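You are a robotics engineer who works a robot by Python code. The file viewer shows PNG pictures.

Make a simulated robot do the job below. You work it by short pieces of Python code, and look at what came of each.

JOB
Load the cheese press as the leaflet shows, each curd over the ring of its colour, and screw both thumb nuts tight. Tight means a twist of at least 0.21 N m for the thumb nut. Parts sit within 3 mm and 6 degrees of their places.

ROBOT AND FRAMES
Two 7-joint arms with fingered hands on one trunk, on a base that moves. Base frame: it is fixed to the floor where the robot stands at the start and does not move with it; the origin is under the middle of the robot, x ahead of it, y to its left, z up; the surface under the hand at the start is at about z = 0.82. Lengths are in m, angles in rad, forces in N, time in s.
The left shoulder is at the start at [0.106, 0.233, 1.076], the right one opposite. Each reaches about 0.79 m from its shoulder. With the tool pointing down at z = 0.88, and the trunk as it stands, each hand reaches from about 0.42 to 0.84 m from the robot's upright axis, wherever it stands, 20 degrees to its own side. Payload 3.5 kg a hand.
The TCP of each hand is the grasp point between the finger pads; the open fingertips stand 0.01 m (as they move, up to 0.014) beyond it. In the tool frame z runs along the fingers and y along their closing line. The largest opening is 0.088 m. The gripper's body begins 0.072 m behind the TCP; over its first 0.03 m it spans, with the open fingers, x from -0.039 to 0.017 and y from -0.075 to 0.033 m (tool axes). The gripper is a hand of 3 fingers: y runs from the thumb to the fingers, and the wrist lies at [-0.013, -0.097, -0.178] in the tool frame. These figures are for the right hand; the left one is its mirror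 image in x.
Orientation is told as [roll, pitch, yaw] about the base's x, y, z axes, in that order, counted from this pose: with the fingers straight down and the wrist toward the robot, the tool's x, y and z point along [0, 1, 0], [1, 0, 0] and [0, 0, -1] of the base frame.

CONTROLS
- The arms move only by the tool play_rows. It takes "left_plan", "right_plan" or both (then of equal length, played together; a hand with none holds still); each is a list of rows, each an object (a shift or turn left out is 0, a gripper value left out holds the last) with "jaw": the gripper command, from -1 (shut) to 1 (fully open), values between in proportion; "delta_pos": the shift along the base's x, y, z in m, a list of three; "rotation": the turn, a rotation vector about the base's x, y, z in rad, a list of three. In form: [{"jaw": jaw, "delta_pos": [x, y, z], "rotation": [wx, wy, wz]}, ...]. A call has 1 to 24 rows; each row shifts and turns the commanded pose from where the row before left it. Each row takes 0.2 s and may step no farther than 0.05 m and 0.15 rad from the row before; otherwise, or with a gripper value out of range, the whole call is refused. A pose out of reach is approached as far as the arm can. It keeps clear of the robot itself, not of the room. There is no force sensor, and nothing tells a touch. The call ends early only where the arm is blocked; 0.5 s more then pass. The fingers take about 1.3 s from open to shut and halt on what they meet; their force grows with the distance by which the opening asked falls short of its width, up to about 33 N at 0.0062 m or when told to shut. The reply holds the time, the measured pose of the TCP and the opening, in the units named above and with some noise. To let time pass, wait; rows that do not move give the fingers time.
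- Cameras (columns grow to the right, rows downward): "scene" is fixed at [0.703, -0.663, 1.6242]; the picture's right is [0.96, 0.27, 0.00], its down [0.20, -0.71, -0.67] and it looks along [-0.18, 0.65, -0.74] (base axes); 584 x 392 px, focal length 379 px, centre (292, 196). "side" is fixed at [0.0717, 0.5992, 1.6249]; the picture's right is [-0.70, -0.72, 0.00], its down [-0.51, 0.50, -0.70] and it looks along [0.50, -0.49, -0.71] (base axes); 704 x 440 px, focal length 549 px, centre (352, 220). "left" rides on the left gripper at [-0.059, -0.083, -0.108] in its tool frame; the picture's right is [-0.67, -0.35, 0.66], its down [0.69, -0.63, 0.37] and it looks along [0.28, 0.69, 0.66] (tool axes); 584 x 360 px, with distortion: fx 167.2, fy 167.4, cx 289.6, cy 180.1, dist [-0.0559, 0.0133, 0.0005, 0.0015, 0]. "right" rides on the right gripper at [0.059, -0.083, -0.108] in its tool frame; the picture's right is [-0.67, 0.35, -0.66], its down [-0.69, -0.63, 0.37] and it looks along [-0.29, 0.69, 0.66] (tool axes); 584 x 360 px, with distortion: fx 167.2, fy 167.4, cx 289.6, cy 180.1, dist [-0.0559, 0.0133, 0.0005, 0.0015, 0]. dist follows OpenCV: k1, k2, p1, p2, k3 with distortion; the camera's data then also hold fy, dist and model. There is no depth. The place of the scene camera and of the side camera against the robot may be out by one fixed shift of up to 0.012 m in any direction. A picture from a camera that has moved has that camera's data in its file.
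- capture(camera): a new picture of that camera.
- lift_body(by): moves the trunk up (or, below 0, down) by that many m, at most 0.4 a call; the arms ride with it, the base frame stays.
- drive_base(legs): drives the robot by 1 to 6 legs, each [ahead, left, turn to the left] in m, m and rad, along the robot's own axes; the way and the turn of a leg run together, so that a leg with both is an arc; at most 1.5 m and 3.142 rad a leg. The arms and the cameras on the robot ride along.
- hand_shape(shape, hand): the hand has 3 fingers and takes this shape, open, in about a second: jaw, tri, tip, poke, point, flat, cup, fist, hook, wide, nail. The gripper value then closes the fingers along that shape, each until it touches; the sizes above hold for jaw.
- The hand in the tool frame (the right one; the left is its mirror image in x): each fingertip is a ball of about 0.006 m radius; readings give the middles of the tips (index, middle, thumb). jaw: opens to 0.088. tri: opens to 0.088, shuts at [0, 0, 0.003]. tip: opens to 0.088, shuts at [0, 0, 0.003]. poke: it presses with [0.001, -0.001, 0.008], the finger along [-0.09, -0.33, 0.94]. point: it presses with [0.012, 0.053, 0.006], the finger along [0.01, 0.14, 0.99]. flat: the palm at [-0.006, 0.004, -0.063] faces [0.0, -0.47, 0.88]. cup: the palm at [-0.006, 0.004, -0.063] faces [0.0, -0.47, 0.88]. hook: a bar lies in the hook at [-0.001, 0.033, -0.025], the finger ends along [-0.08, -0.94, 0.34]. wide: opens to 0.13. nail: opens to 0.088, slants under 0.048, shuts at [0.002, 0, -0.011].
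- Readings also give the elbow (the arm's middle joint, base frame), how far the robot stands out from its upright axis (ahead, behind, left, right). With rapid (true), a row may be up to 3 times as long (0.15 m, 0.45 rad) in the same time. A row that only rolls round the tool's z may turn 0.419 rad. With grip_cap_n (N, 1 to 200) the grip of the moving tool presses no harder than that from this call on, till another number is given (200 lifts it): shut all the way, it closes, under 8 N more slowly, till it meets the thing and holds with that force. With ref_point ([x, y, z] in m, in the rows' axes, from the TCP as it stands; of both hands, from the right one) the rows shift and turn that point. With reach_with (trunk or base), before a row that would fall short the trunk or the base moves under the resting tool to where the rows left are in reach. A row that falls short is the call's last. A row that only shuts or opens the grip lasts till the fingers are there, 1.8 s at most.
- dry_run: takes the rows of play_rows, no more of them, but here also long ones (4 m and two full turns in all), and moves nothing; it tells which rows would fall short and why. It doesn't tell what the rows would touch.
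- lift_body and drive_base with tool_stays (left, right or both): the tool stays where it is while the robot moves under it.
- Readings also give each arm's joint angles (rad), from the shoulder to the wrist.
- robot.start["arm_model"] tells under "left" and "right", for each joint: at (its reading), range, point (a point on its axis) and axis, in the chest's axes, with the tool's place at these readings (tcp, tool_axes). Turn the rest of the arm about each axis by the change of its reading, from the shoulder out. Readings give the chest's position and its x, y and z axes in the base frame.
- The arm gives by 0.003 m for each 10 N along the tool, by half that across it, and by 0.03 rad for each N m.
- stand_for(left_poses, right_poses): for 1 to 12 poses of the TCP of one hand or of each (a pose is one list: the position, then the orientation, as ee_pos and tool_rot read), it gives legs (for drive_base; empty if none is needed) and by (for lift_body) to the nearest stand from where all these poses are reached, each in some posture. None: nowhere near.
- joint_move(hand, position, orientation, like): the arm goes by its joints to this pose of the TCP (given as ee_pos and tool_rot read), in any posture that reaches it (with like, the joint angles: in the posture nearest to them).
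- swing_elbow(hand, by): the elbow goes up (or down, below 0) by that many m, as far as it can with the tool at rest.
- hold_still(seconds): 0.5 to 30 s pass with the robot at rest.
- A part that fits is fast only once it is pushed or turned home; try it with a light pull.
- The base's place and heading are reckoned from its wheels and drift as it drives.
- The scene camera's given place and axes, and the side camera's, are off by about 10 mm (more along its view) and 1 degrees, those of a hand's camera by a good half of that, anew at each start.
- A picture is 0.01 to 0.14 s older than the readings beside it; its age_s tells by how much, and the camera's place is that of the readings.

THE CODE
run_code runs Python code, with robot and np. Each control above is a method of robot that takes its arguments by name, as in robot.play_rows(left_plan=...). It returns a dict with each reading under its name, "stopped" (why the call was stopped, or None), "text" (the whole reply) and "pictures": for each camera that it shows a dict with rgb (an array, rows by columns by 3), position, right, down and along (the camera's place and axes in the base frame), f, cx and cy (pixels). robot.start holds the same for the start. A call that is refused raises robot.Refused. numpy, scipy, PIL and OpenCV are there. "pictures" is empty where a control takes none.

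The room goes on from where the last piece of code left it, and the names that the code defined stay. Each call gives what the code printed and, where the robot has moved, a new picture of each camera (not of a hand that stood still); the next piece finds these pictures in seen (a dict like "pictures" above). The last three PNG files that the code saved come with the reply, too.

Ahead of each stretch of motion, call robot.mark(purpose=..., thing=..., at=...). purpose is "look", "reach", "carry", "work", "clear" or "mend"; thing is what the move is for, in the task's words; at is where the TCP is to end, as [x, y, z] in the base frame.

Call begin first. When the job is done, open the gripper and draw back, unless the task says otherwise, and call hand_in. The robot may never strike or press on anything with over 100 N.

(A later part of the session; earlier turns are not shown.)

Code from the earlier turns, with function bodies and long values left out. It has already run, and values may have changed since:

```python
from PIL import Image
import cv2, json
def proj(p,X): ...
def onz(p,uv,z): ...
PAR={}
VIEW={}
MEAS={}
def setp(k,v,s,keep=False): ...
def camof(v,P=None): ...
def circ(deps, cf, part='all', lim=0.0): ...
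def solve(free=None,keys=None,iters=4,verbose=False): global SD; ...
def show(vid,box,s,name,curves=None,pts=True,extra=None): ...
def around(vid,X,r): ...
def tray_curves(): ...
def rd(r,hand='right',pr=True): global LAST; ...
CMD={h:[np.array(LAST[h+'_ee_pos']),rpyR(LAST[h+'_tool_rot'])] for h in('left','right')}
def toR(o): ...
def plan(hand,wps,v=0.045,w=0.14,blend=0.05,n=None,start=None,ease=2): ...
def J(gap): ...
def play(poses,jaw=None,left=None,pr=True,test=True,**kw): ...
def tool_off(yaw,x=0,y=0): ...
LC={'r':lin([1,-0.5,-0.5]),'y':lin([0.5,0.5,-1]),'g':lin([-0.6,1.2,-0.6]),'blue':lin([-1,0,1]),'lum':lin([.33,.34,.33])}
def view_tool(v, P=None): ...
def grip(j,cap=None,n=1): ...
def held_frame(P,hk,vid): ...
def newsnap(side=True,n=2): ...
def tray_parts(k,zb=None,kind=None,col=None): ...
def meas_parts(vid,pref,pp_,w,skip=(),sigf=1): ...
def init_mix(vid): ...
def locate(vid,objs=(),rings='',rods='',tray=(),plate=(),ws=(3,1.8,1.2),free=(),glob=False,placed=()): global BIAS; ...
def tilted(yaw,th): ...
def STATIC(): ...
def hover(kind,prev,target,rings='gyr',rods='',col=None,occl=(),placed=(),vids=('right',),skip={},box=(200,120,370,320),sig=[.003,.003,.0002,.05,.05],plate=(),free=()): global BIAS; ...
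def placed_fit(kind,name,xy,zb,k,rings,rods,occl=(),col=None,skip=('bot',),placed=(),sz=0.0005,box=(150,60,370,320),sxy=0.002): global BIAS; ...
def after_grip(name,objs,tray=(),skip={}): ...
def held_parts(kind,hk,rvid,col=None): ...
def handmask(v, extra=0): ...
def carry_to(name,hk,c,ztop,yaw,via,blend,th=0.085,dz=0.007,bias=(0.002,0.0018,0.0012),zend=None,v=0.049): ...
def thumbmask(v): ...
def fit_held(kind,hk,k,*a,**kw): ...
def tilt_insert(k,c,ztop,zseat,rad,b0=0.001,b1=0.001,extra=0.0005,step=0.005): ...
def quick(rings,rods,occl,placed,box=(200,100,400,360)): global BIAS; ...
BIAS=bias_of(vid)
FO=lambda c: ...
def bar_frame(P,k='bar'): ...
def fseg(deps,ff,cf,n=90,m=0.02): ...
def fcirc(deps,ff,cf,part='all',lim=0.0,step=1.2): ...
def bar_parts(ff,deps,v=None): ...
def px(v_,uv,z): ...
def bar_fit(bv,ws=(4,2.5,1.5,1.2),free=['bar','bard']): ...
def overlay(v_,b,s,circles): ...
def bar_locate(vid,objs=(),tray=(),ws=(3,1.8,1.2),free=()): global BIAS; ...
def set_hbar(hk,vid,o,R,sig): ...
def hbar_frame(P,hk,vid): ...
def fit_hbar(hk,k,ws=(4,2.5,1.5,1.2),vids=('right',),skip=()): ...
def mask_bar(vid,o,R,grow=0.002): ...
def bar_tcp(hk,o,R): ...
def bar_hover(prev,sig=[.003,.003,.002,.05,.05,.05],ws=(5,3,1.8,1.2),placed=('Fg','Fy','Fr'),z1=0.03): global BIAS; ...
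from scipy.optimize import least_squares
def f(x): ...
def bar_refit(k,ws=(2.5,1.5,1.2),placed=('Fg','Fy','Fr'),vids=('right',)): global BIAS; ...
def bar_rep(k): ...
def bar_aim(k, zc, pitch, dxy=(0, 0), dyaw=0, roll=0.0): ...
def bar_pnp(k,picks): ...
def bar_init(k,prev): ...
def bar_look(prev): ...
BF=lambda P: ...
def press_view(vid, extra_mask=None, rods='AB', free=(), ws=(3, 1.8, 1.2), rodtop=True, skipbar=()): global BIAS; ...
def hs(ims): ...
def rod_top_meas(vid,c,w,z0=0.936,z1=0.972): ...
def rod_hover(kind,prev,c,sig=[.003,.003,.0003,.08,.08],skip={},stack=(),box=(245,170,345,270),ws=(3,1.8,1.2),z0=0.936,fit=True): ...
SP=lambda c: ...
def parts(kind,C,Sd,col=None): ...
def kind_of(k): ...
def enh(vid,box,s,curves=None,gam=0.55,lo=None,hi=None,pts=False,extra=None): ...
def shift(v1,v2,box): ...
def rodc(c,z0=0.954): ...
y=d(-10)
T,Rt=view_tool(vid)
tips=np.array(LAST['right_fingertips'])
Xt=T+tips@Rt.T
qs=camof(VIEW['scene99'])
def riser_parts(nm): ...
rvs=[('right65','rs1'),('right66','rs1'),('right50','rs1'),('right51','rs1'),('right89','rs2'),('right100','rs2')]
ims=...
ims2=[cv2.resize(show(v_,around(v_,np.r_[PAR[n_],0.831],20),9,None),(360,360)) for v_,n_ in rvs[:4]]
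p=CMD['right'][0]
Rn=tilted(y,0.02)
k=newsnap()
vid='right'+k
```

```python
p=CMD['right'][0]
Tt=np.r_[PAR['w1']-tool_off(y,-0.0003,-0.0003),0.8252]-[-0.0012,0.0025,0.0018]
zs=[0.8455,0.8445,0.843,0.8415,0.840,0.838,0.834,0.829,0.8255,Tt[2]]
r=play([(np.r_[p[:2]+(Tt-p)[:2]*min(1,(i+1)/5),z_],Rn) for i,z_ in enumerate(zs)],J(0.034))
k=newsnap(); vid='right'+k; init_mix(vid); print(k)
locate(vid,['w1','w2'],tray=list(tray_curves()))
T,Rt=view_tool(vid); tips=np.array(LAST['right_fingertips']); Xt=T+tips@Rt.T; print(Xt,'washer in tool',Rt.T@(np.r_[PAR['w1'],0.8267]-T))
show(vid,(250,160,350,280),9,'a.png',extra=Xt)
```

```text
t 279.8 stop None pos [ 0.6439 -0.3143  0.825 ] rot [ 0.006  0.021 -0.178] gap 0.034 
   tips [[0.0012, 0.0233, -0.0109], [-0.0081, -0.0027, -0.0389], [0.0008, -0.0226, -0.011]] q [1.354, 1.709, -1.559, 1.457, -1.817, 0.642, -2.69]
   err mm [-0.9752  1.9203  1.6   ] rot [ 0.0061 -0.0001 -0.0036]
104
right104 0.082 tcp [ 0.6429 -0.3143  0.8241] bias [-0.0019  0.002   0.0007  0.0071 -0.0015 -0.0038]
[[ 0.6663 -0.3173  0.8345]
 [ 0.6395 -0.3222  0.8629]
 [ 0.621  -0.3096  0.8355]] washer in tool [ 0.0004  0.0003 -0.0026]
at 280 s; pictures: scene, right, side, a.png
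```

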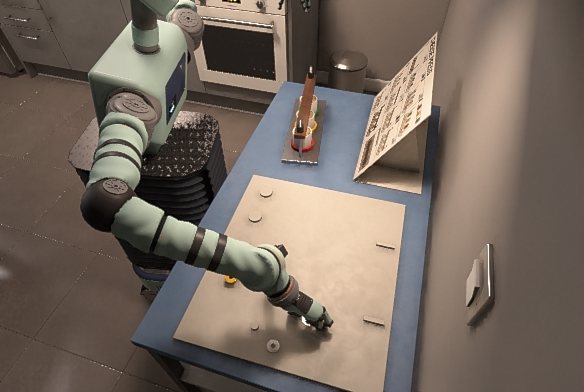

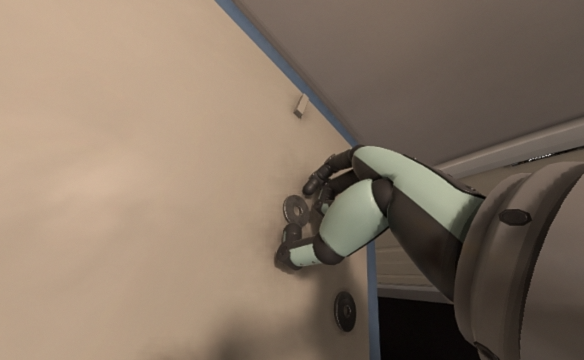

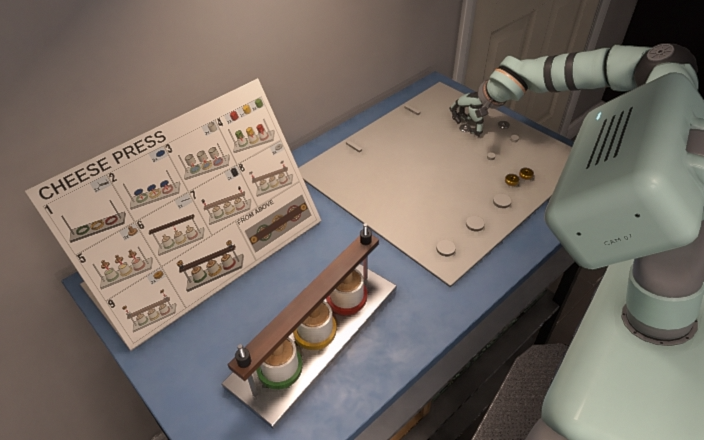

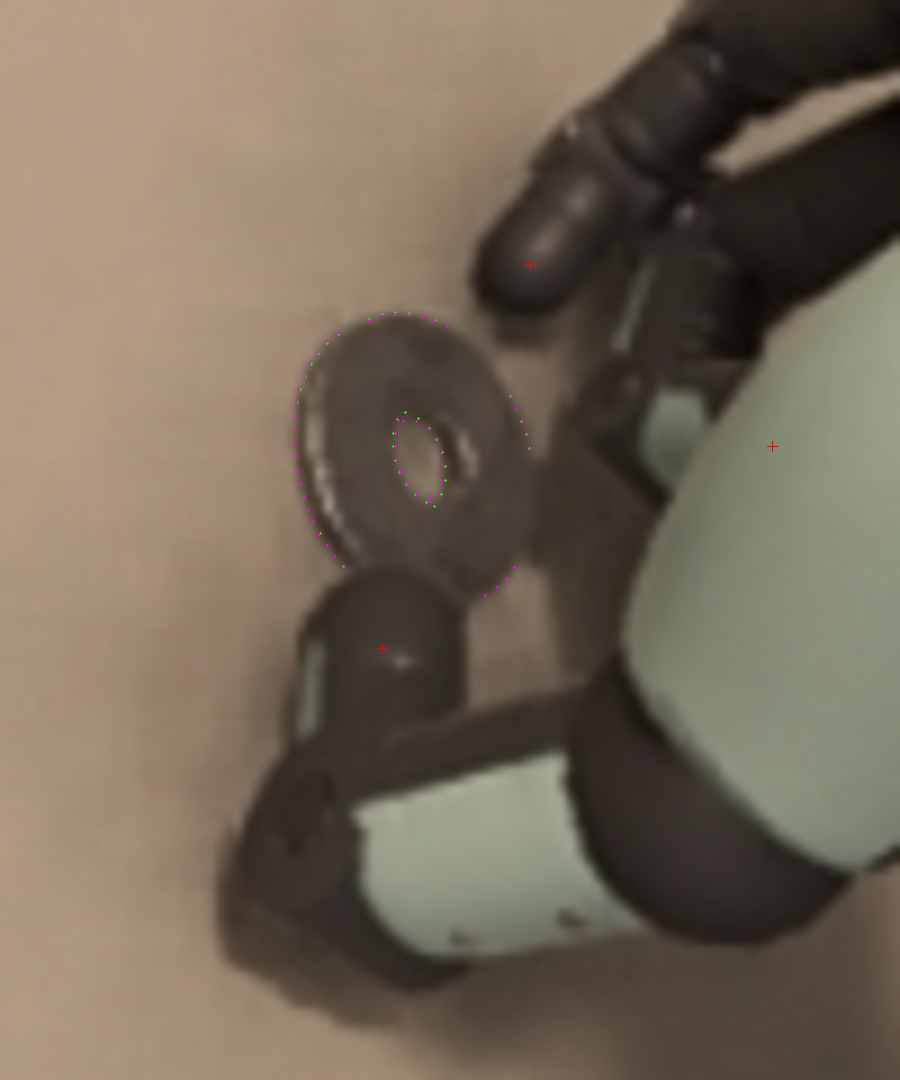

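```python
p=CMD['right'][0]; dv=np.r_[tool_off(y,0.0004,0.0),-0.0031]
r=play([(p+dv,Rn)],test=False)
r=grip(-1,5,n=2)
k=newsnap(); vid='right'+k; init_mix(vid); print(k)
locate(vid,['w2'],tray=list(tray_curves()))
T,Rt=view_tool(vid); tips=np.array(LAST['right_fingertips']); Xt=T+tips@Rt.T; print(Xt,'washer in tool',Rt.T@(np.r_[PAR['w1'],0.8267]-T))
Image.fromarray(hs([enh(vid,(270,180,325,240),12,gam=0.7,hi=130),enh(vid,(270,180,325,240),12,gam=0.7,hi=130,curves=[c for c,_ in tray_parts('w1').values()],extra=Xt)])).save('a.png')
```

```text
t 280.3 stop None pos [ 0.6443 -0.3137  0.8238] rot [ 0.006  0.017 -0.178] gap 0.0344 
   tips [[0.0012, 0.0233, -0.0109], [-0.0081, -0.0027, -0.0389], [0.0008, -0.0226, -0.011]] q [1.351, 1.707, -1.559, 1.456, -1.817, 0.635, -2.686]
   err mm [-0.6446  2.1264  3.5   ] rot [ 0.0054 -0.004  -0.0036]
t 281.9 stop None pos [ 0.6446 -0.3138  0.8236] rot [ 0.007  0.019 -0.179] gap 0.023 
   tips [[0.0022, 0.0169, -0.0115], [-0.0084, -0.003, -0.0457], [0.0012, -0.0184, -0.0123]] q [1.351, 1.705, -1.559, 1.452, -1.815, 0.635, -2.69]
105
right105 0.088 tcp [ 0.6434 -0.3134  0.8232] bias [-0.0015  0.0025  0.0029  0.0072 -0.0025 -0.0033]
[[ 0.6606 -0.3143  0.8344]
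 [ 0.6398 -0.3216  0.8689]
 [ 0.6257 -0.3091  0.8359]] washer in tool [-0.0006 -0.0001 -0.0035]
at 282 s; pictures: scene, right, side, a.png
```

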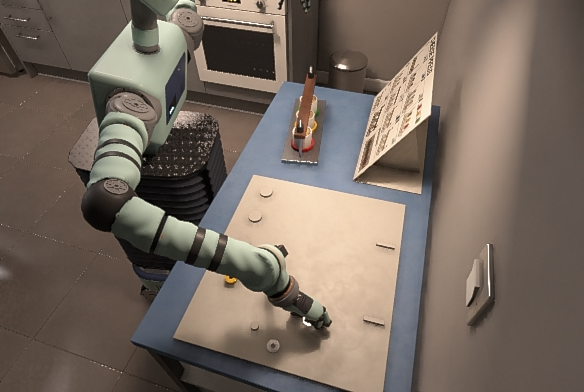

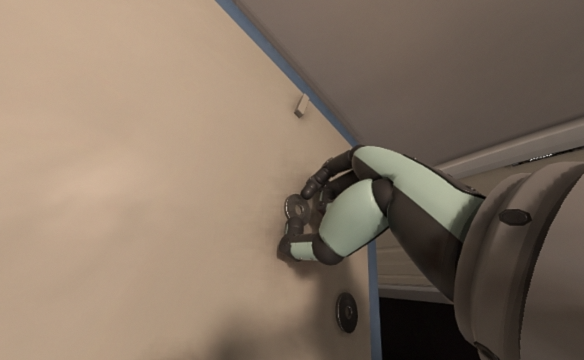

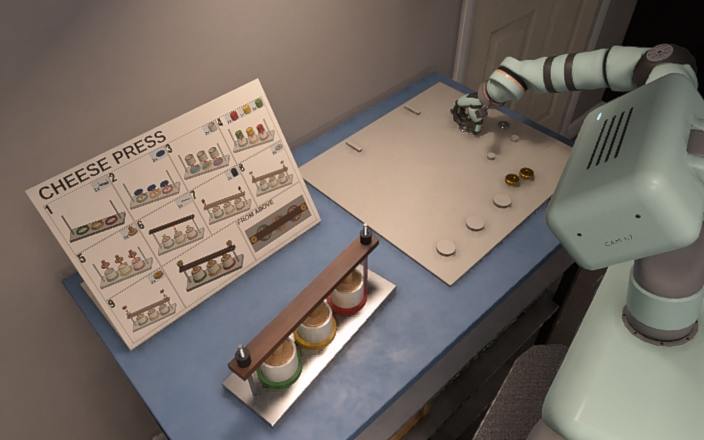

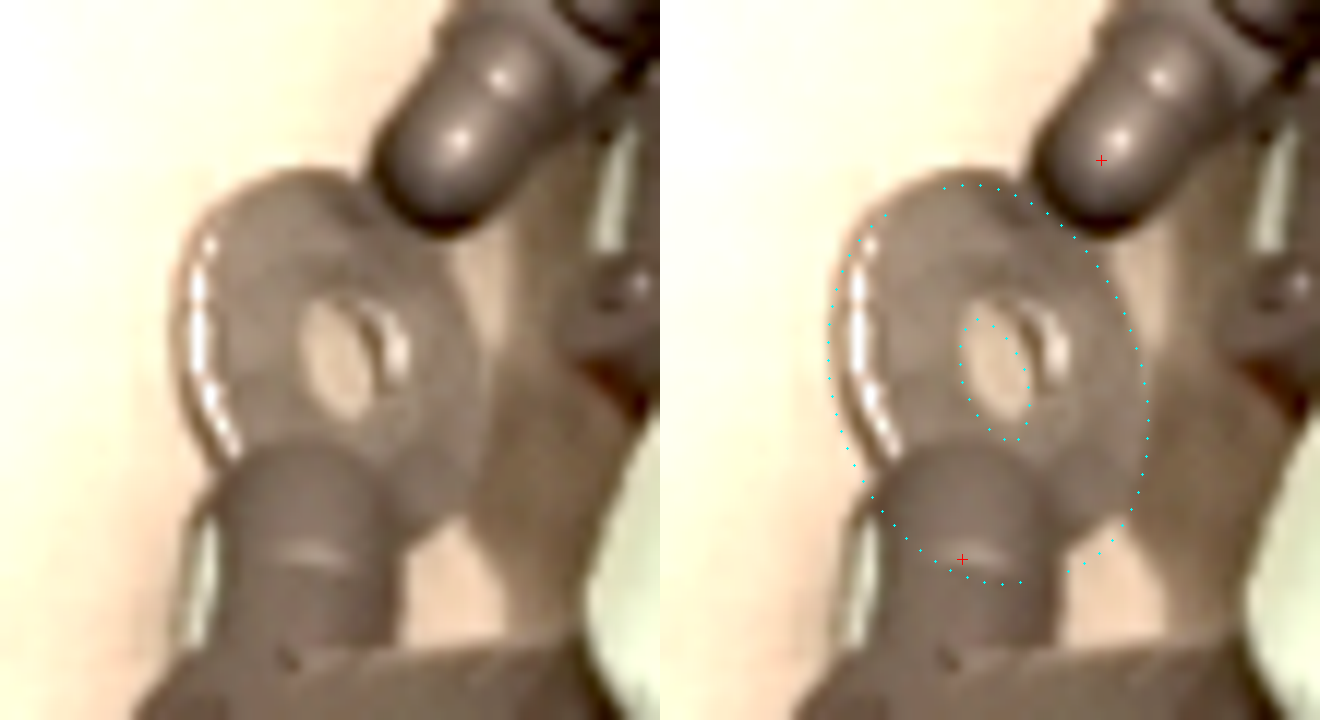

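```python
setp('rs2',[0.5368,-0.2678],0.003)
p=CMD['right'][0]
Tt=np.r_[PAR['rs2']-tool_off(y,0.001,0.001)-[-0.001,0.0025],p[2]+0.0145]
robot.mark(purpose='mend',thing='washer',at=[float(Tt[0]),float(Tt[1]),0.832])
a=[(p+[0,0,0.003],Rn),(p+[0,0,0.009],Rn)]
b=plan('right',[(p+[0,0,0.016],Rn),(Tt+[0,0,0.0015],Rn)],v=0.02,ease=3,blend=0.01,start=a[-1])
r=play(a+b); print(len(b))
k=newsnap(n=4); vid='right'+k; init_mix(vid); print(k)
locate(vid,['w2'],tray=list(tray_curves()))
cv=[c for c,_ in riser_parts('rs2').values()]
Image.fromarray(hs([enh(vid,(260,175,330,245),9,gam=0.7,hi=150),enh(vid,(260,175,330,245),9,gam=0.7,hi=150,curves=cv)])).save('a.png')
Image.fromarray(hs([show(cam+k,around(cam+k,np.r_[PAR['rs2'],0.84],n),600/(2*n),None,curves=cv,pts=False) for cam,n in(('side',22),('scene',22))])).save('b.png')
```

```text
t 284.7 stop None pos [ 0.5368 -0.2667  0.8378] rot [ 0.007  0.02  -0.179] gap 0.0221 
   tips [[0.0015, 0.0159, -0.0118], [-0.0079, -0.002, -0.0484], [0.0012, -0.0184, -0.0123]] q [1.299, 2.009, -1.541, 2.023, -2.246, 0.688, -2.211]
   err mm [0.1585 4.4112 1.5   ] rot [ 0.0069 -0.0012 -0.0046]
10
106
right106 0.05 tcp [ 0.5366 -0.2671  0.8376] bias [-0.0001  0.004   0.0013  0.0064 -0.0022 -0.0038]
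at 285 s; pictures: scene, right, side, a.png, b.png
```

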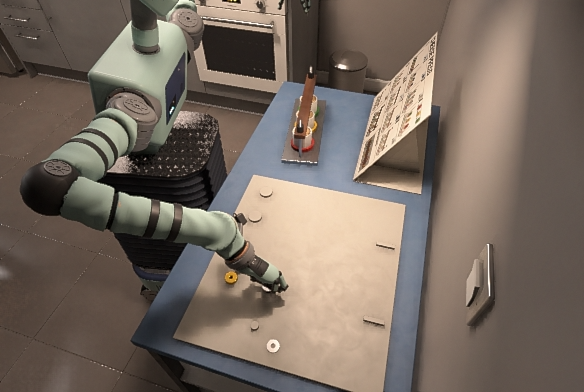

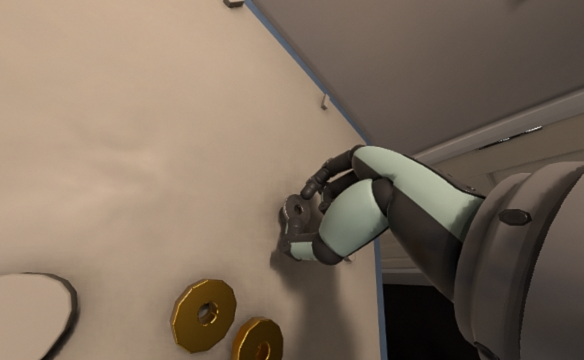

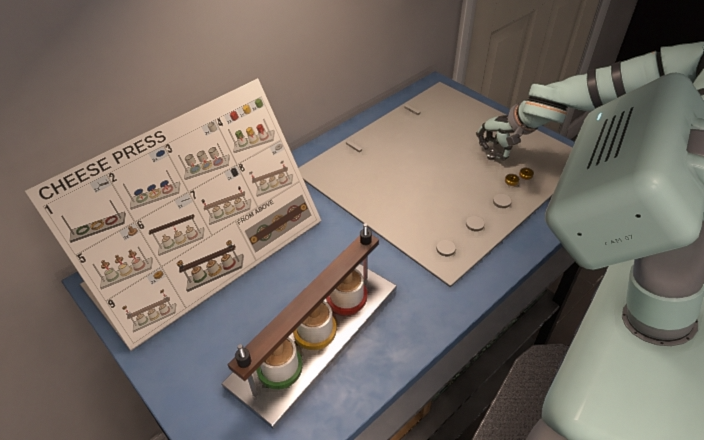

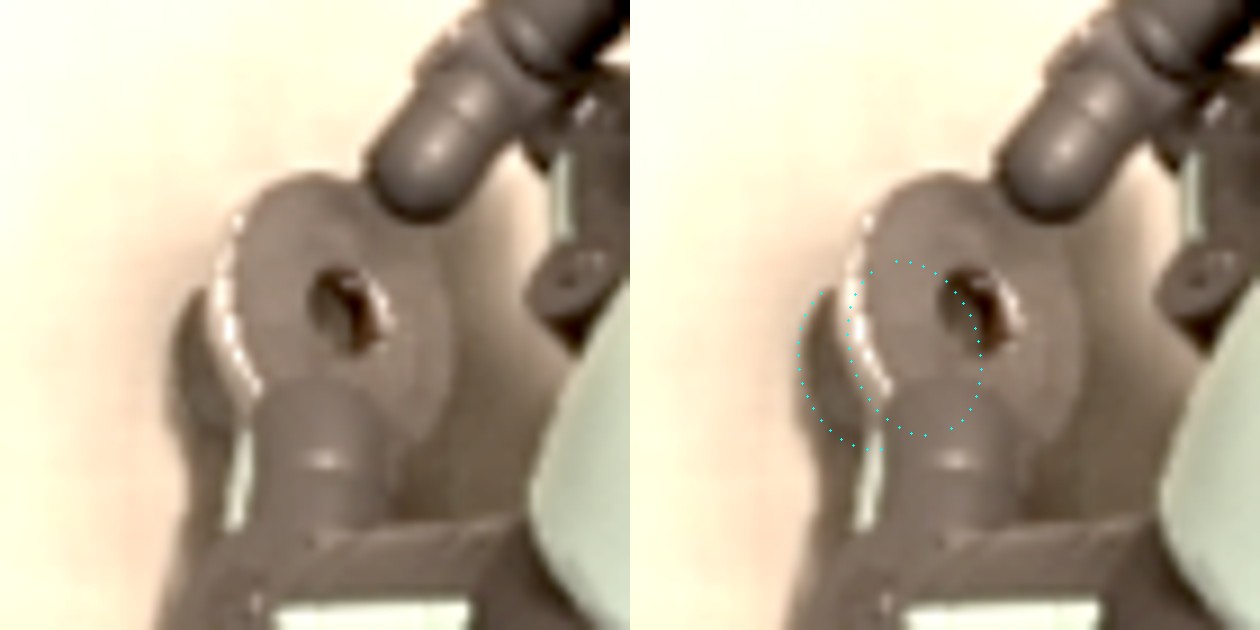

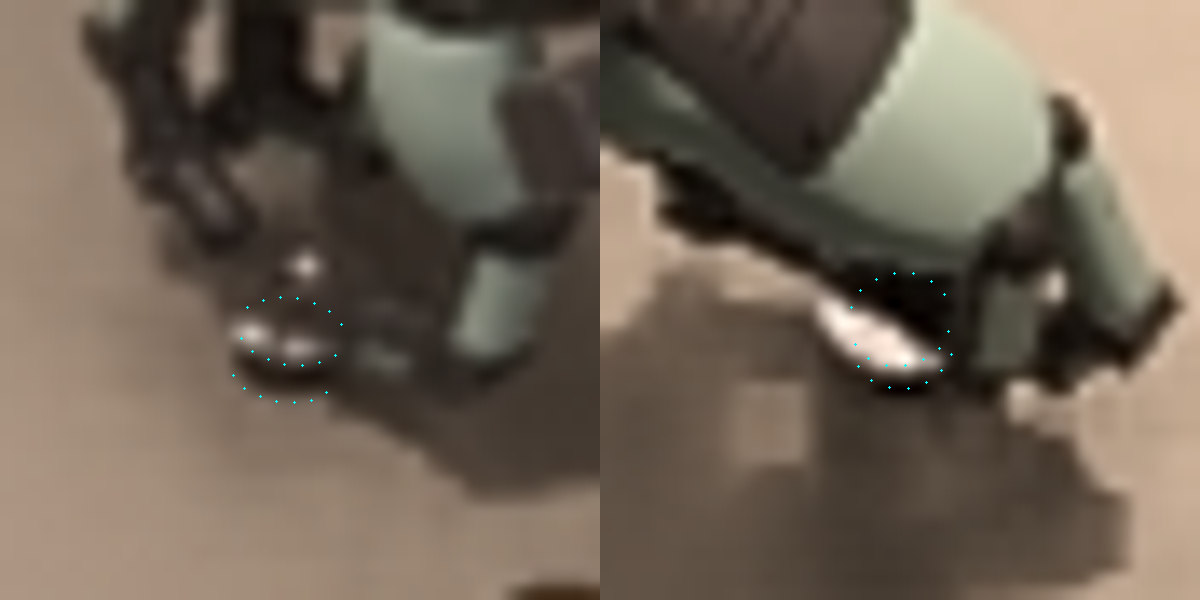

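```python
p=CMD['right'][0]
r=play([(p+[0,0.0003,-0.004],Rn),(p+[0,0.0003,-0.0066],Rn)],test=False)
r=rd(robot.play_rows(right_plan=[{'jaw':J(0.033)}]))
p=CMD['right'][0]; Rn=tilted(y,0.005)
r=play([(p+[0,0,-0.0035],tilted(y,0.012)),(p+[0,0,-0.0060],Rn)],test=False)
k=newsnap(n=3); vid='right'+k; init_mix(vid); print(k)
locate(vid,['w2'],tray=list(tray_curves()))
setp('w1r',[*PAR['rs2'],0.8346],[0.003,0.003,0.0003])
wp=lambda nm:tray_parts(nm,lambda P:P[nm][2],'wash')
for w in(2.5,1.8,1.2): meas_parts(vid,'w1r',wp('w1r'),w); solve(['w1r'],iters=3)
T,Rt=view_tool(vid); tips=np.array(LAST['right_fingertips']); Xt=T+tips@Rt.T; print(PAR['w1r'],Xt,'washer in tool',Rt.T@(PAR['w1r']-T))
Image.fromarray(hs([enh(vid,(265,170,335,245),9,gam=0.7,hi=150),enh(vid,(265,170,335,245),9,gam=0.7,hi=150,pts=True,extra=Xt)])).save('a.png')
```

```text
t 285.4 stop None pos [ 0.5382 -0.2685  0.8313] rot [ 0.007  0.02  -0.179] gap 0.0221 
   tips [[0.0023, 0.0167, -0.0118], [-0.0079, -0.002, -0.0484], [0.0012, -0.0184, -0.0123]] q [1.29, 1.998, -1.55, 2.014, -2.262, 0.672, -2.19]
   err mm [1.5585 2.3112 1.6   ] rot [ 0.0069 -0.0012 -0.0046]
t 286.7 stop None pos [ 0.5365 -0.2691  0.8306] rot [ 0.007  0.02  -0.179] gap 0.0336 
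   tips [[0.0006, 0.0222, -0.0106], [-0.0089, -0.0032, -0.0394], [0.0009, -0.0231, -0.0124]] q [1.288, 1.998, -1.55, 2.014, -2.264, 0.67, -2.187]
t 287.5 stop None pos [ 0.5359 -0.268   0.8245] rot [ 0.004  0.005 -0.179] gap 0.0336 
   tips [[0.0006, 0.0222, -0.0106], [-0.0089, -0.0032, -0.0394], [0.0009, -0.0231, -0.0124]] q [1.274, 1.991, -1.562, 2.023, -2.334, 0.649, -2.115]
   err mm [-0.7415  2.8112  0.8   ] rot [ 0.0039 -0.0007 -0.0045]
107
right107 0.04 tcp [ 0.5365 -0.2682  0.8244] bias [-0.0002  0.0026  0.0007  0.0036 -0.0006 -0.004 ]
[ 0.5375 -0.2679  0.8348] [[ 0.5585 -0.2716  0.8349]
 [ 0.5319 -0.2765  0.8637]
 [ 0.514  -0.2632  0.8369]] washer in tool [ 0.0005  0.0009 -0.0104]
at 287 s; pictures: scene, right, side, a.png
```

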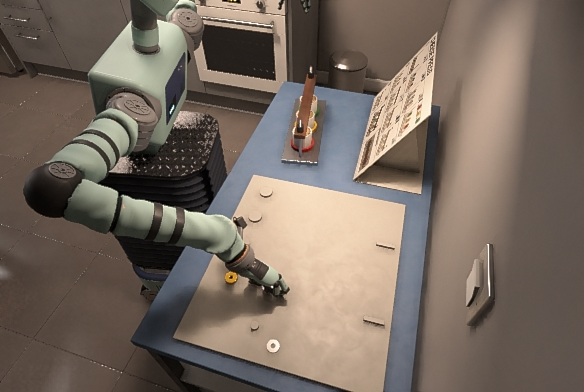

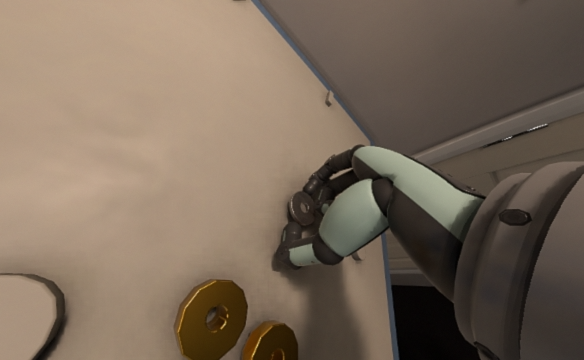

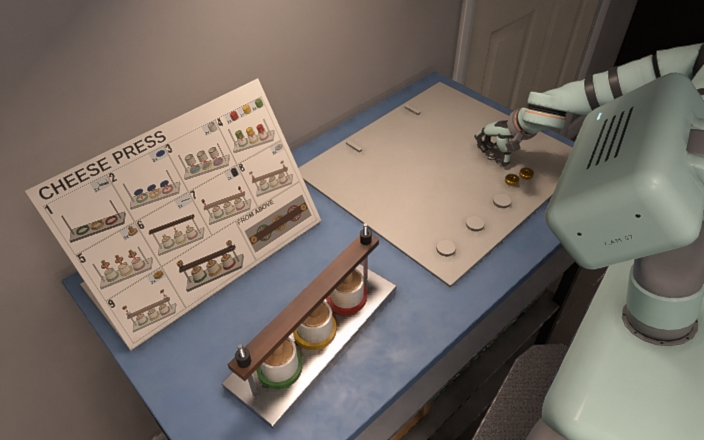

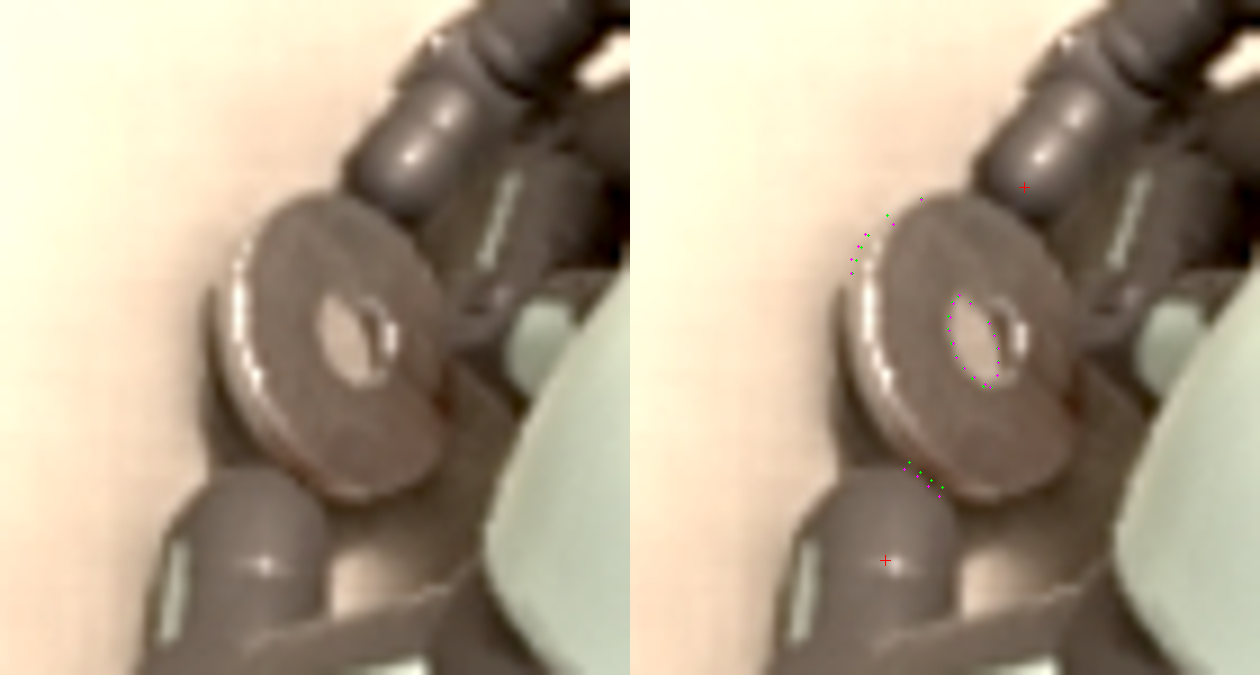

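```python
r=grip(-1,6)
kg=newsnap(n=3,side=False); vg='right'+kg; init_mix(vg); locate(vg,['w2'],tray=list(tray_curves()))
robot.mark(purpose='carry',thing='washer',at=[0.459,0.450,0.95])
p=CMD['right'][0]
r=play([(p+[0,0,z_],Rn) for z_ in(0.004,0.012)],test=False)
k=newsnap(n=3); vid='right'+k; init_mix(vid); print(k)
Image.fromarray(hs([enh(vg,(270,175,330,240),11,gam=0.7,hi=150),enh(vid,(270,175,330,240),11,gam=0.7,hi=150)])).save('a.png')
```

```text
t 288.8 stop None pos [ 0.5362 -0.2681  0.8247] rot [ 0.004  0.005 -0.179] gap 0.0191 
   tips [[0.0017, 0.0128, -0.0119], [-0.0084, -0.0025, -0.0442], [0.0021, -0.0151, -0.0124]] q [1.274, 1.991, -1.562, 2.023, -2.334, 0.649, -2.115]
right108 0.054 tcp [ 0.5372 -0.2678  0.8246] bias [ 0.0006  0.003   0.0009  0.0047 -0.0024 -0.0042]
t 289.7 stop None pos [ 0.5346 -0.2677  0.8378] rot [ 0.004  0.003 -0.179] gap 0.0113 
   tips [[0.0033, 0.0091, -0.011], [-0.008, -0.0029, -0.0459], [0.0014, -0.0126, -0.012]] q [1.374, 2.035, -1.609, 2.042, -2.271, 0.681, -2.199]
   err mm [-2.0415  3.1112  2.1   ] rot [ 0.0036 -0.0027 -0.0045]
109
at 290 s; pictures: scene, right, side, a.png
```

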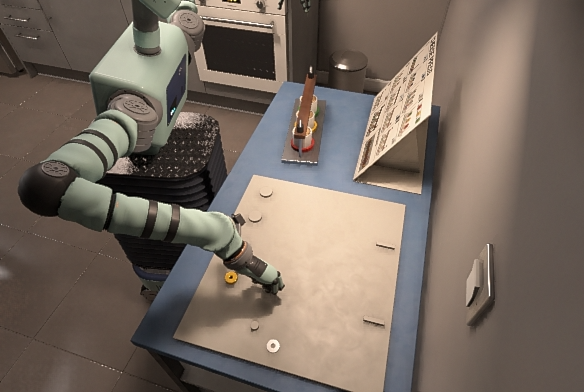

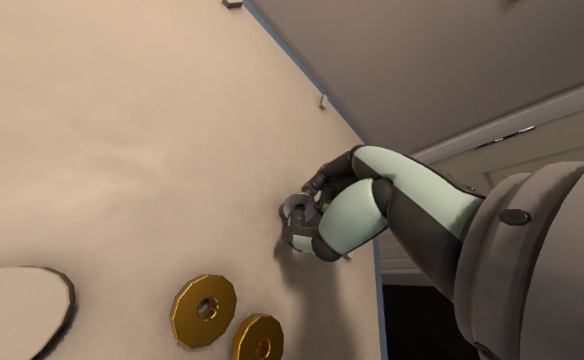

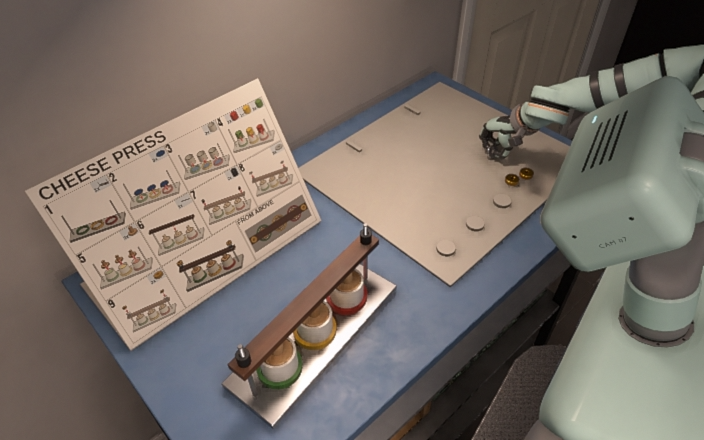

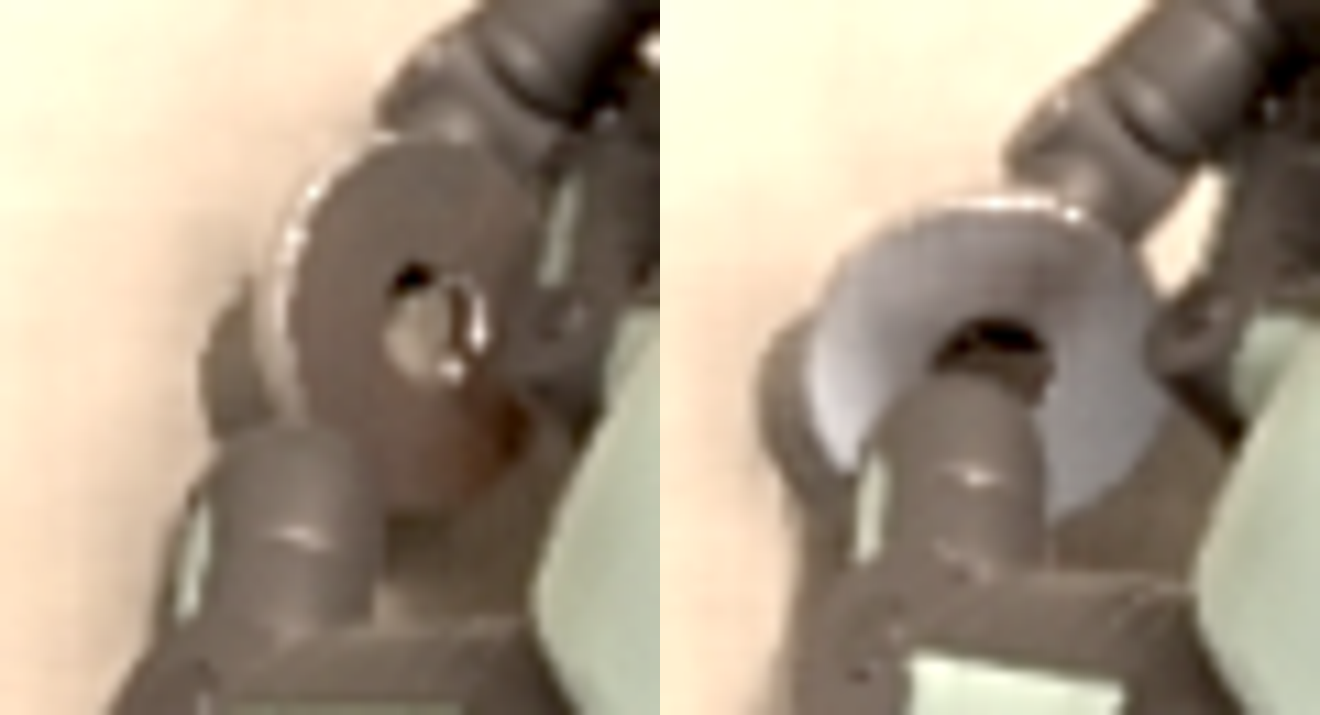

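```python
locate(vid,['w2'],tray=list(tray_curves()))
hk='h'+k; setp(hk,[0.001,-0.001,-0.010,-0.8,0],[.004,.004,.003,.6,.6])
pk=(np.array([(810,370),(815,420),(850,470),(830,290),(880,235),(960,207),(1040,207),(1100,228),(1145,290),(1160,420),(1120,480),(1065,515)])-[660,0])/11+[270,175]
t=np.linspace(0,2*np.pi,720)
def f(x):
    PAR[hk][:]=x; o,R=held_frame(PAR,hk,vid); uv=proj(camof(VIEW[vid]),o+np.stack([0.0137*np.cos(t),0.0137*np.sin(t),0.0035+0*t],1)@R.T)
    return np.r_[np.min(np.linalg.norm(uv[None]-pk[:,None],axis=2),1)/0.4,(x[0]-0.001)/0.002,(x[2]+0.01)/0.002]
for a0 in(-0.8,0.8):
    s=least_squares(f,[0.001,-0.001,-0.010,a0,0.0]); o,R=held_frame(PAR,hk,vid); X=o+np.stack([0.0139*np.cos(t),0.0139*np.sin(t),0*t],1)@R.T; T,Rt=view_tool(vid)
    print(s.x,round(s.cost,1),'axis',R[:,2],'low',X[X[:,2].argmin()],Rt.T@(X[X[:,2].argmin()]-T))
Image.fromarray(hs([show(cam+k,around(cam+k,np.r_[PAR['rs2'],0.845],n),600/(2*n),None,pts=False) for cam,n in(('side',22),('scene',22))])).save('b.png')
```

```text
right109 0.048 tcp [ 0.5351 -0.2683  0.8372] bias [-0.0016  0.0025  0.0015  0.0055 -0.0023 -0.0041]
[ 0.0011  0.0032 -0.0075 -1.0228 -0.0989] 3.0 axis [-0.8225  0.2292  0.5205] low [ 0.5314 -0.2659  0.8329] [ 0.0017 -0.004   0.0044]
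[-0.0001  0.0013 -0.0076 -0.2255 -0.7832] 3.4 axis [-0.0721  0.7196  0.6906] low [ 0.5354 -0.2591  0.8348] [ 0.0091 -0.0013  0.0025]
at 290 s; pictures: b.png
```

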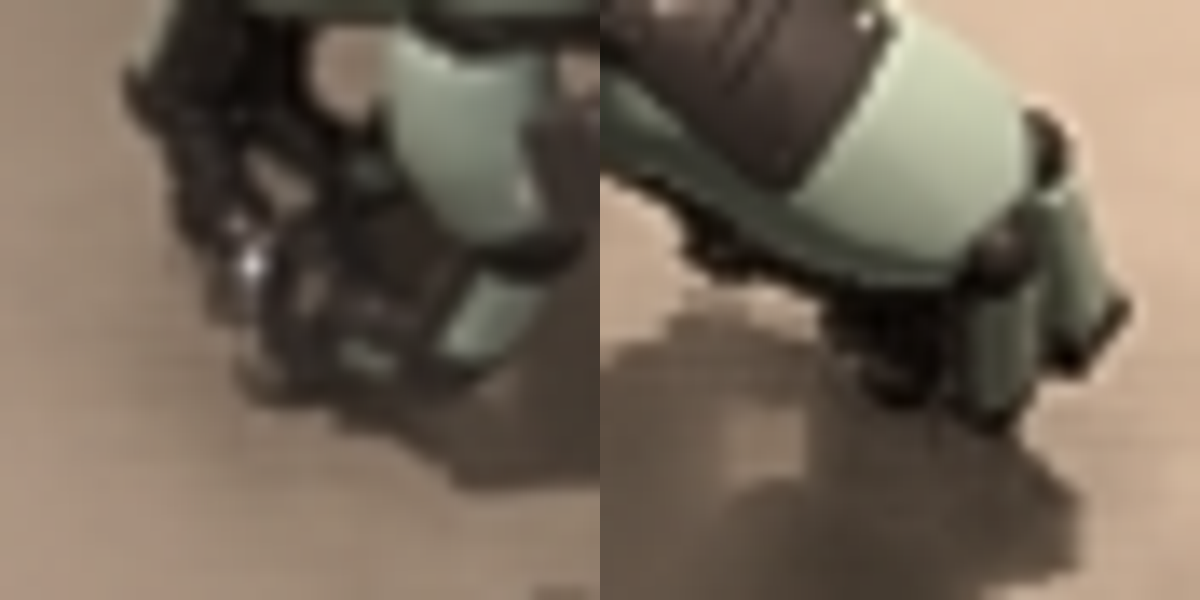

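```python
robot.mark(purpose='mend',thing='washer',at=[0.557,-0.238,0.831])
p=CMD['right'][0]; Rn=tilted(y,0.02); q=p+[0.022,0.030,0]
a=plan('right',[(p+[0.001,0.001,0.003],tilted(y,0.008)),(q+[0,0,0.003],Rn),(q+[0,0,-0.0065],Rn)],v=0.011,ease=1,blend=0.006)
r=play(a)
k=newsnap(n=2); vid='right'+k; init_mix(vid); print(k)
Image.fromarray(hs([enh('right109',(265,170,335,245),9,gam=0.7,hi=150),enh(vid,(265,170,335,245),9,gam=0.7,hi=150)])).save('a.png')
```

```text
t 291.6 stop None pos [ 0.5575 -0.2384  0.83  ] rot [ 0.001  0.015 -0.179] gap 0.0003 
   tips [[0.0025, 0.0042, -0.0104], [-0.0065, -0.0031, -0.0454], [0.0016, -0.0082, -0.0121]] q [1.377, 1.923, -1.564, 2.016, -2.334, 0.784, -2.154]
   err mm [-1.1415  2.4112  0.8   ] rot [ 0.0001 -0.0051 -0.0045]
110
at 292 s; pictures: scene, right, side, a.png
```

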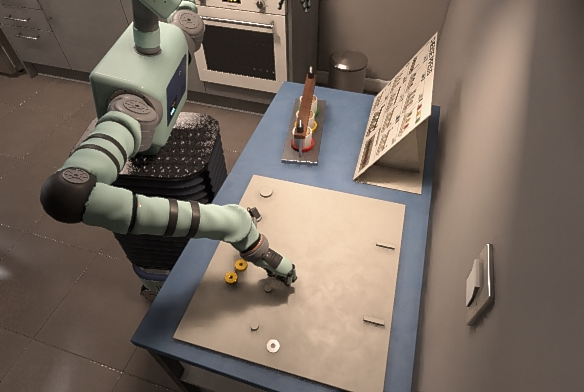

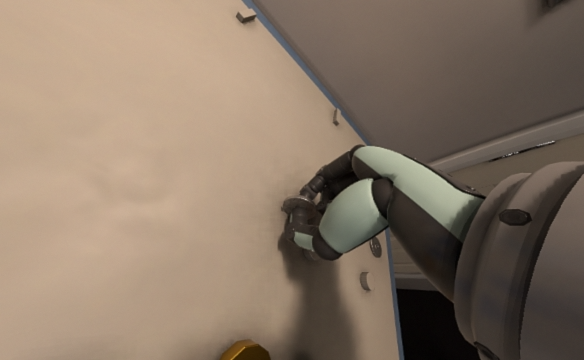

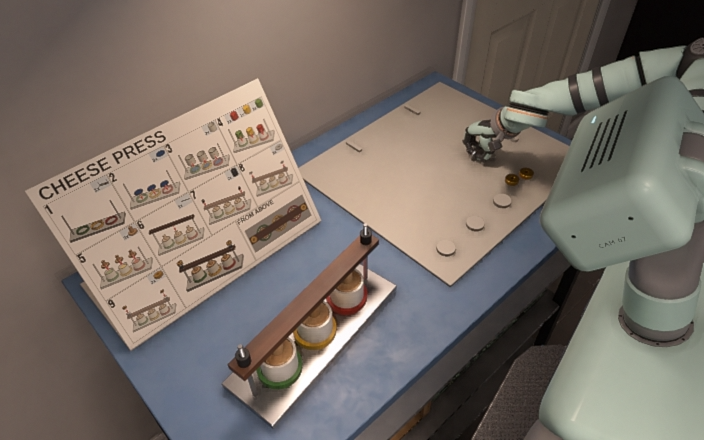

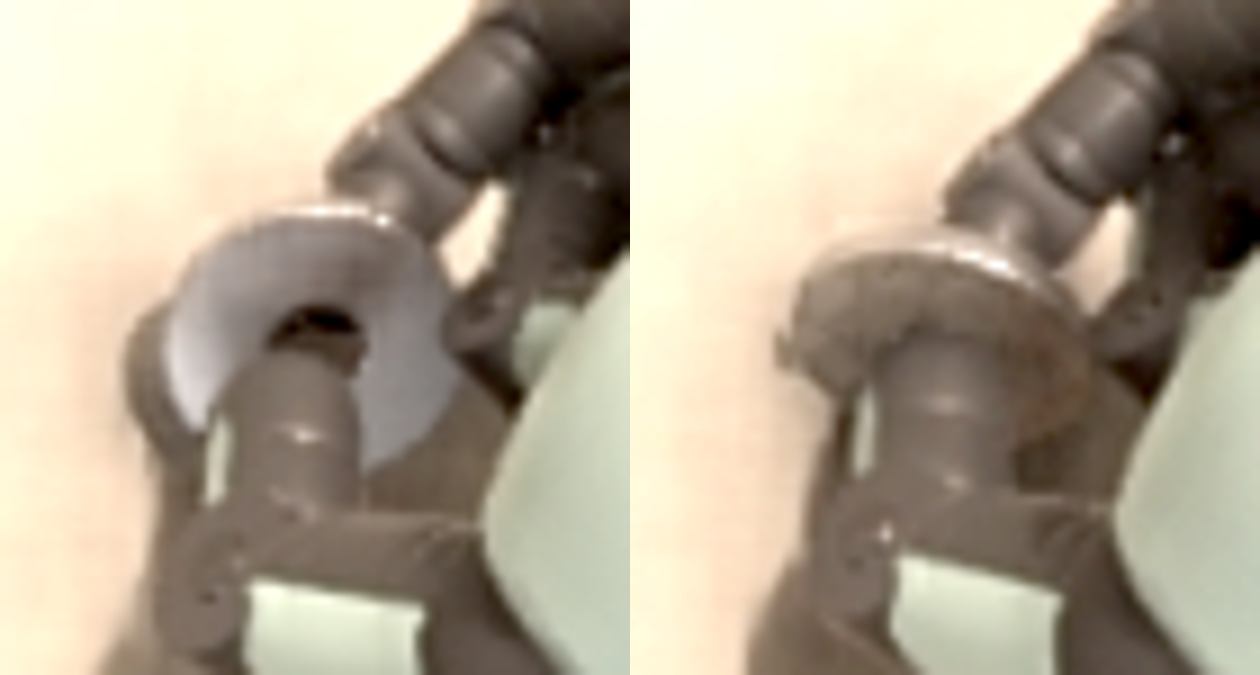

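```python
p=CMD['right'][0]; u=np.r_[tool_off(y,0,1),0]
W=[(p+u*0.0005+[0,0,-0.0003],tilted(y,0.10)),(p+u*0.001+[0,0,-0.0005],tilted(y,0.19)),(p+u*0.004,tilted(y,0.17)),(p+u*0.009,tilted(y,0.10)),(p+u*0.013,tilted(y,0.04)),(p+u*0.014,tilted(y,0.02))]
r=play(W[:2],test=True)
r=play(W[2:],J(0.04),test=False)
k=newsnap(n=2); vid='right'+k; init_mix(vid); print(k)
locate(vid,['w2'],tray=list(tray_curves()))
show(vid,(200,120,400,300),5,'a.png')
```

```text
t 292.4 stop None pos [ 0.5581 -0.2389  0.8288] rot [ 0.004  0.195 -0.177] gap 0.0003 
   tips [[0.0025, 0.0042, -0.0104], [-0.0065, -0.0031, -0.0454], [0.0016, -0.0082, -0.0121]] q [1.417, 1.855, -1.539, 1.881, -2.025, 0.93, -2.496]
   err mm [-1.5264  2.0848  0.1   ] rot [ 0.0047  0.0042 -0.0032]
t 293.7 stop None pos [ 0.5719 -0.2384  0.8295] rot [ 0.003  0.016 -0.177] gap 0.0392 
   tips [[0.0013, 0.0248, -0.0102], [-0.007, -0.0029, -0.0405], [-0.0006, -0.0254, -0.0109]] q [1.367, 1.885, -1.539, 1.96, -2.297, 0.787, -2.194]
   err mm [-0.5289  4.8422  0.3   ] rot [ 0.0023 -0.0045 -0.0025]
111
right111 0.079 tcp [ 0.5715 -0.2397  0.8297] bias [-0.0009  0.0036  0.0005  0.0031 -0.0049 -0.0033]
at 294 s; pictures: scene, right, side, a.png
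```

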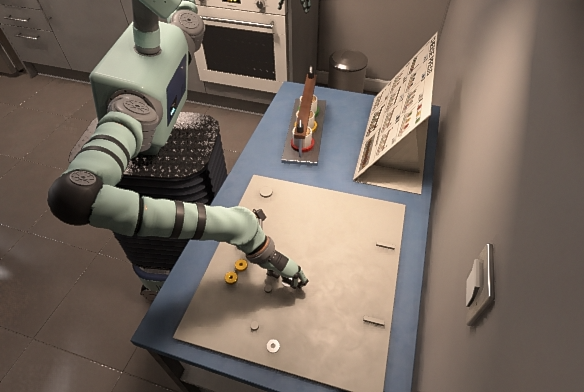

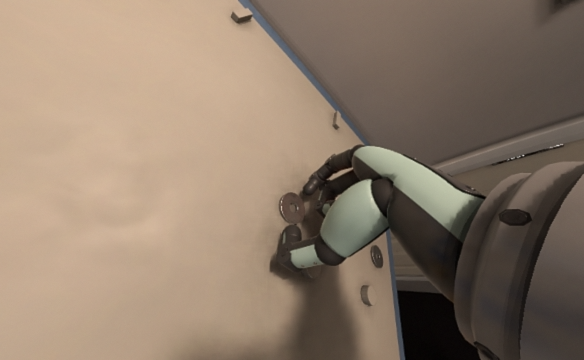

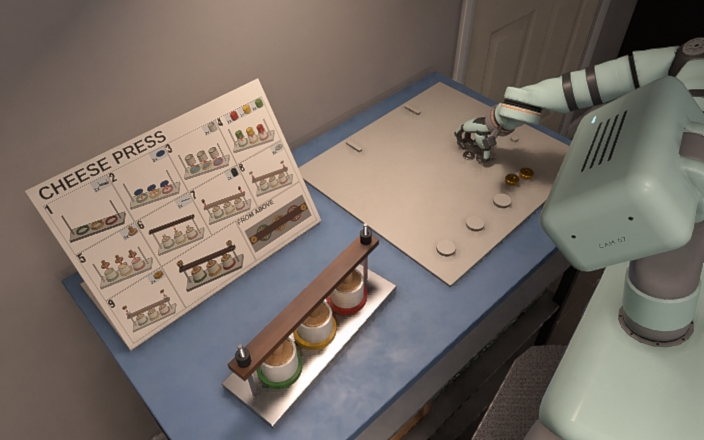

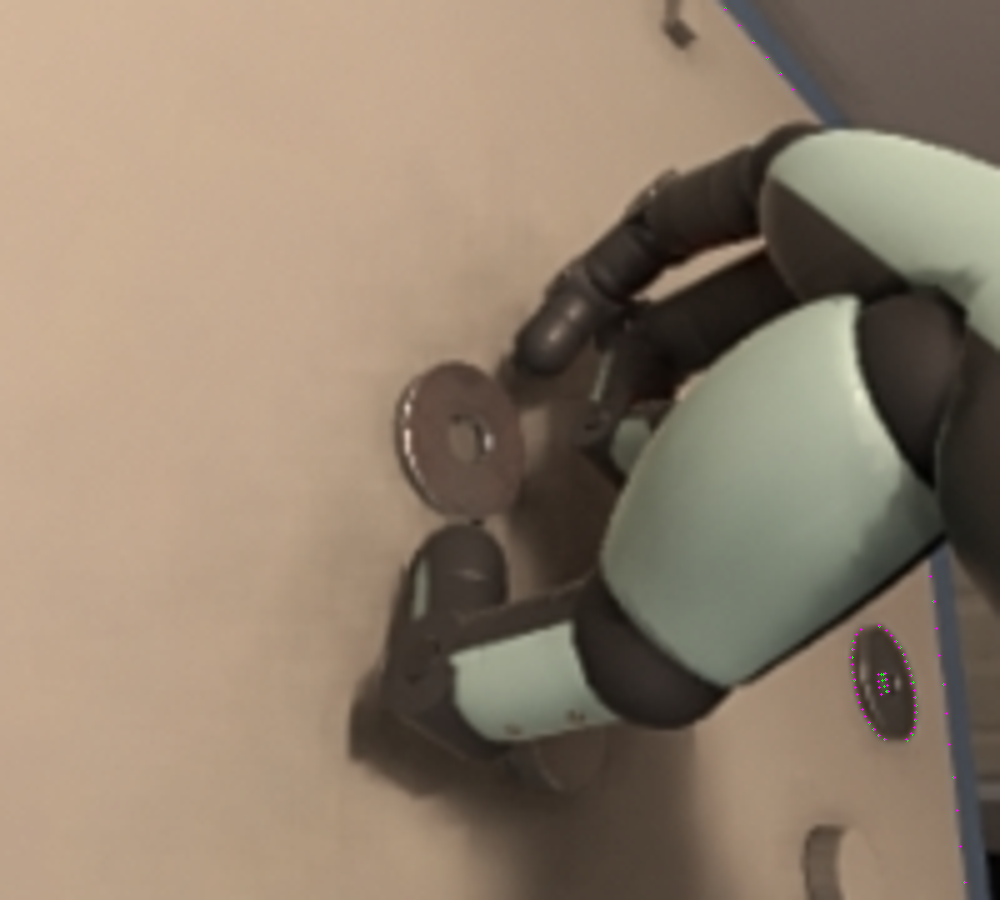

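```python
vid='right111'
q=camof(VIEW[vid])
p=onz(q,(293,207.5),0.8267+0.0035); print(p, view_tool(vid), CMD['right'], BIAS)
print([k for k in MEAS if k[1].startswith('w1')][:50])
print({k:PAR[k] for k in PAR if k.startswith('w') or k.startswith('nut')})
im=show(vid,(230,150,370,290),6,'a.png',pts=False)
```

```text
[[ 0.5754 -0.2375  0.8302]] (array([ 0.5715, -0.2397,  0.8297]), array([[ 0.1769,  0.9841, -0.0147],
       [ 0.9842, -0.1768,  0.0066],
       [ 0.0039, -0.0157, -0.9999]])) [array([ 0.5724, -0.2432,  0.8292]), array([[ 0.9846,  0.1736,  0.0197],
       [-0.1736,  0.9848, -0.0035],
       [-0.02  ,  0.    ,  0.9998]])] [-0.0009  0.0036  0.0005  0.0031 -0.0049 -0.0033]
[('right103', 'w1top'), ('right103', 'w1bot'), ('right103', 'w1hn'), ('right103', 'w1hf'), ('right104', 'w1top'), ('right104', 'w1bot'), ('right104', 'w1hn'), ('right104', 'w1hf'), ('right107', 'w1rtop'), ('right107', 'w1rbot'), ('right107', 'w1rhn'), ('right107', 'w1rhf')]
{'nutd': array([0.0144, 0.8392]), 'wash': array([0.0136, 0.004 , 0.8288]), 'nut1': array([ 0.4582, -0.2307]), 'nut2': array([ 0.4471, -0.269 ]), 'w1': array([ 0.6433, -0.314 ]), 'w2': array([ 0.5866, -0.3881]), 'wsh': array([0.0139, 0.0035, 0.0049]), 'w1r': array([ 0.5375, -0.2679,  0.8348])}
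at 294 s; pictures: a.png
```

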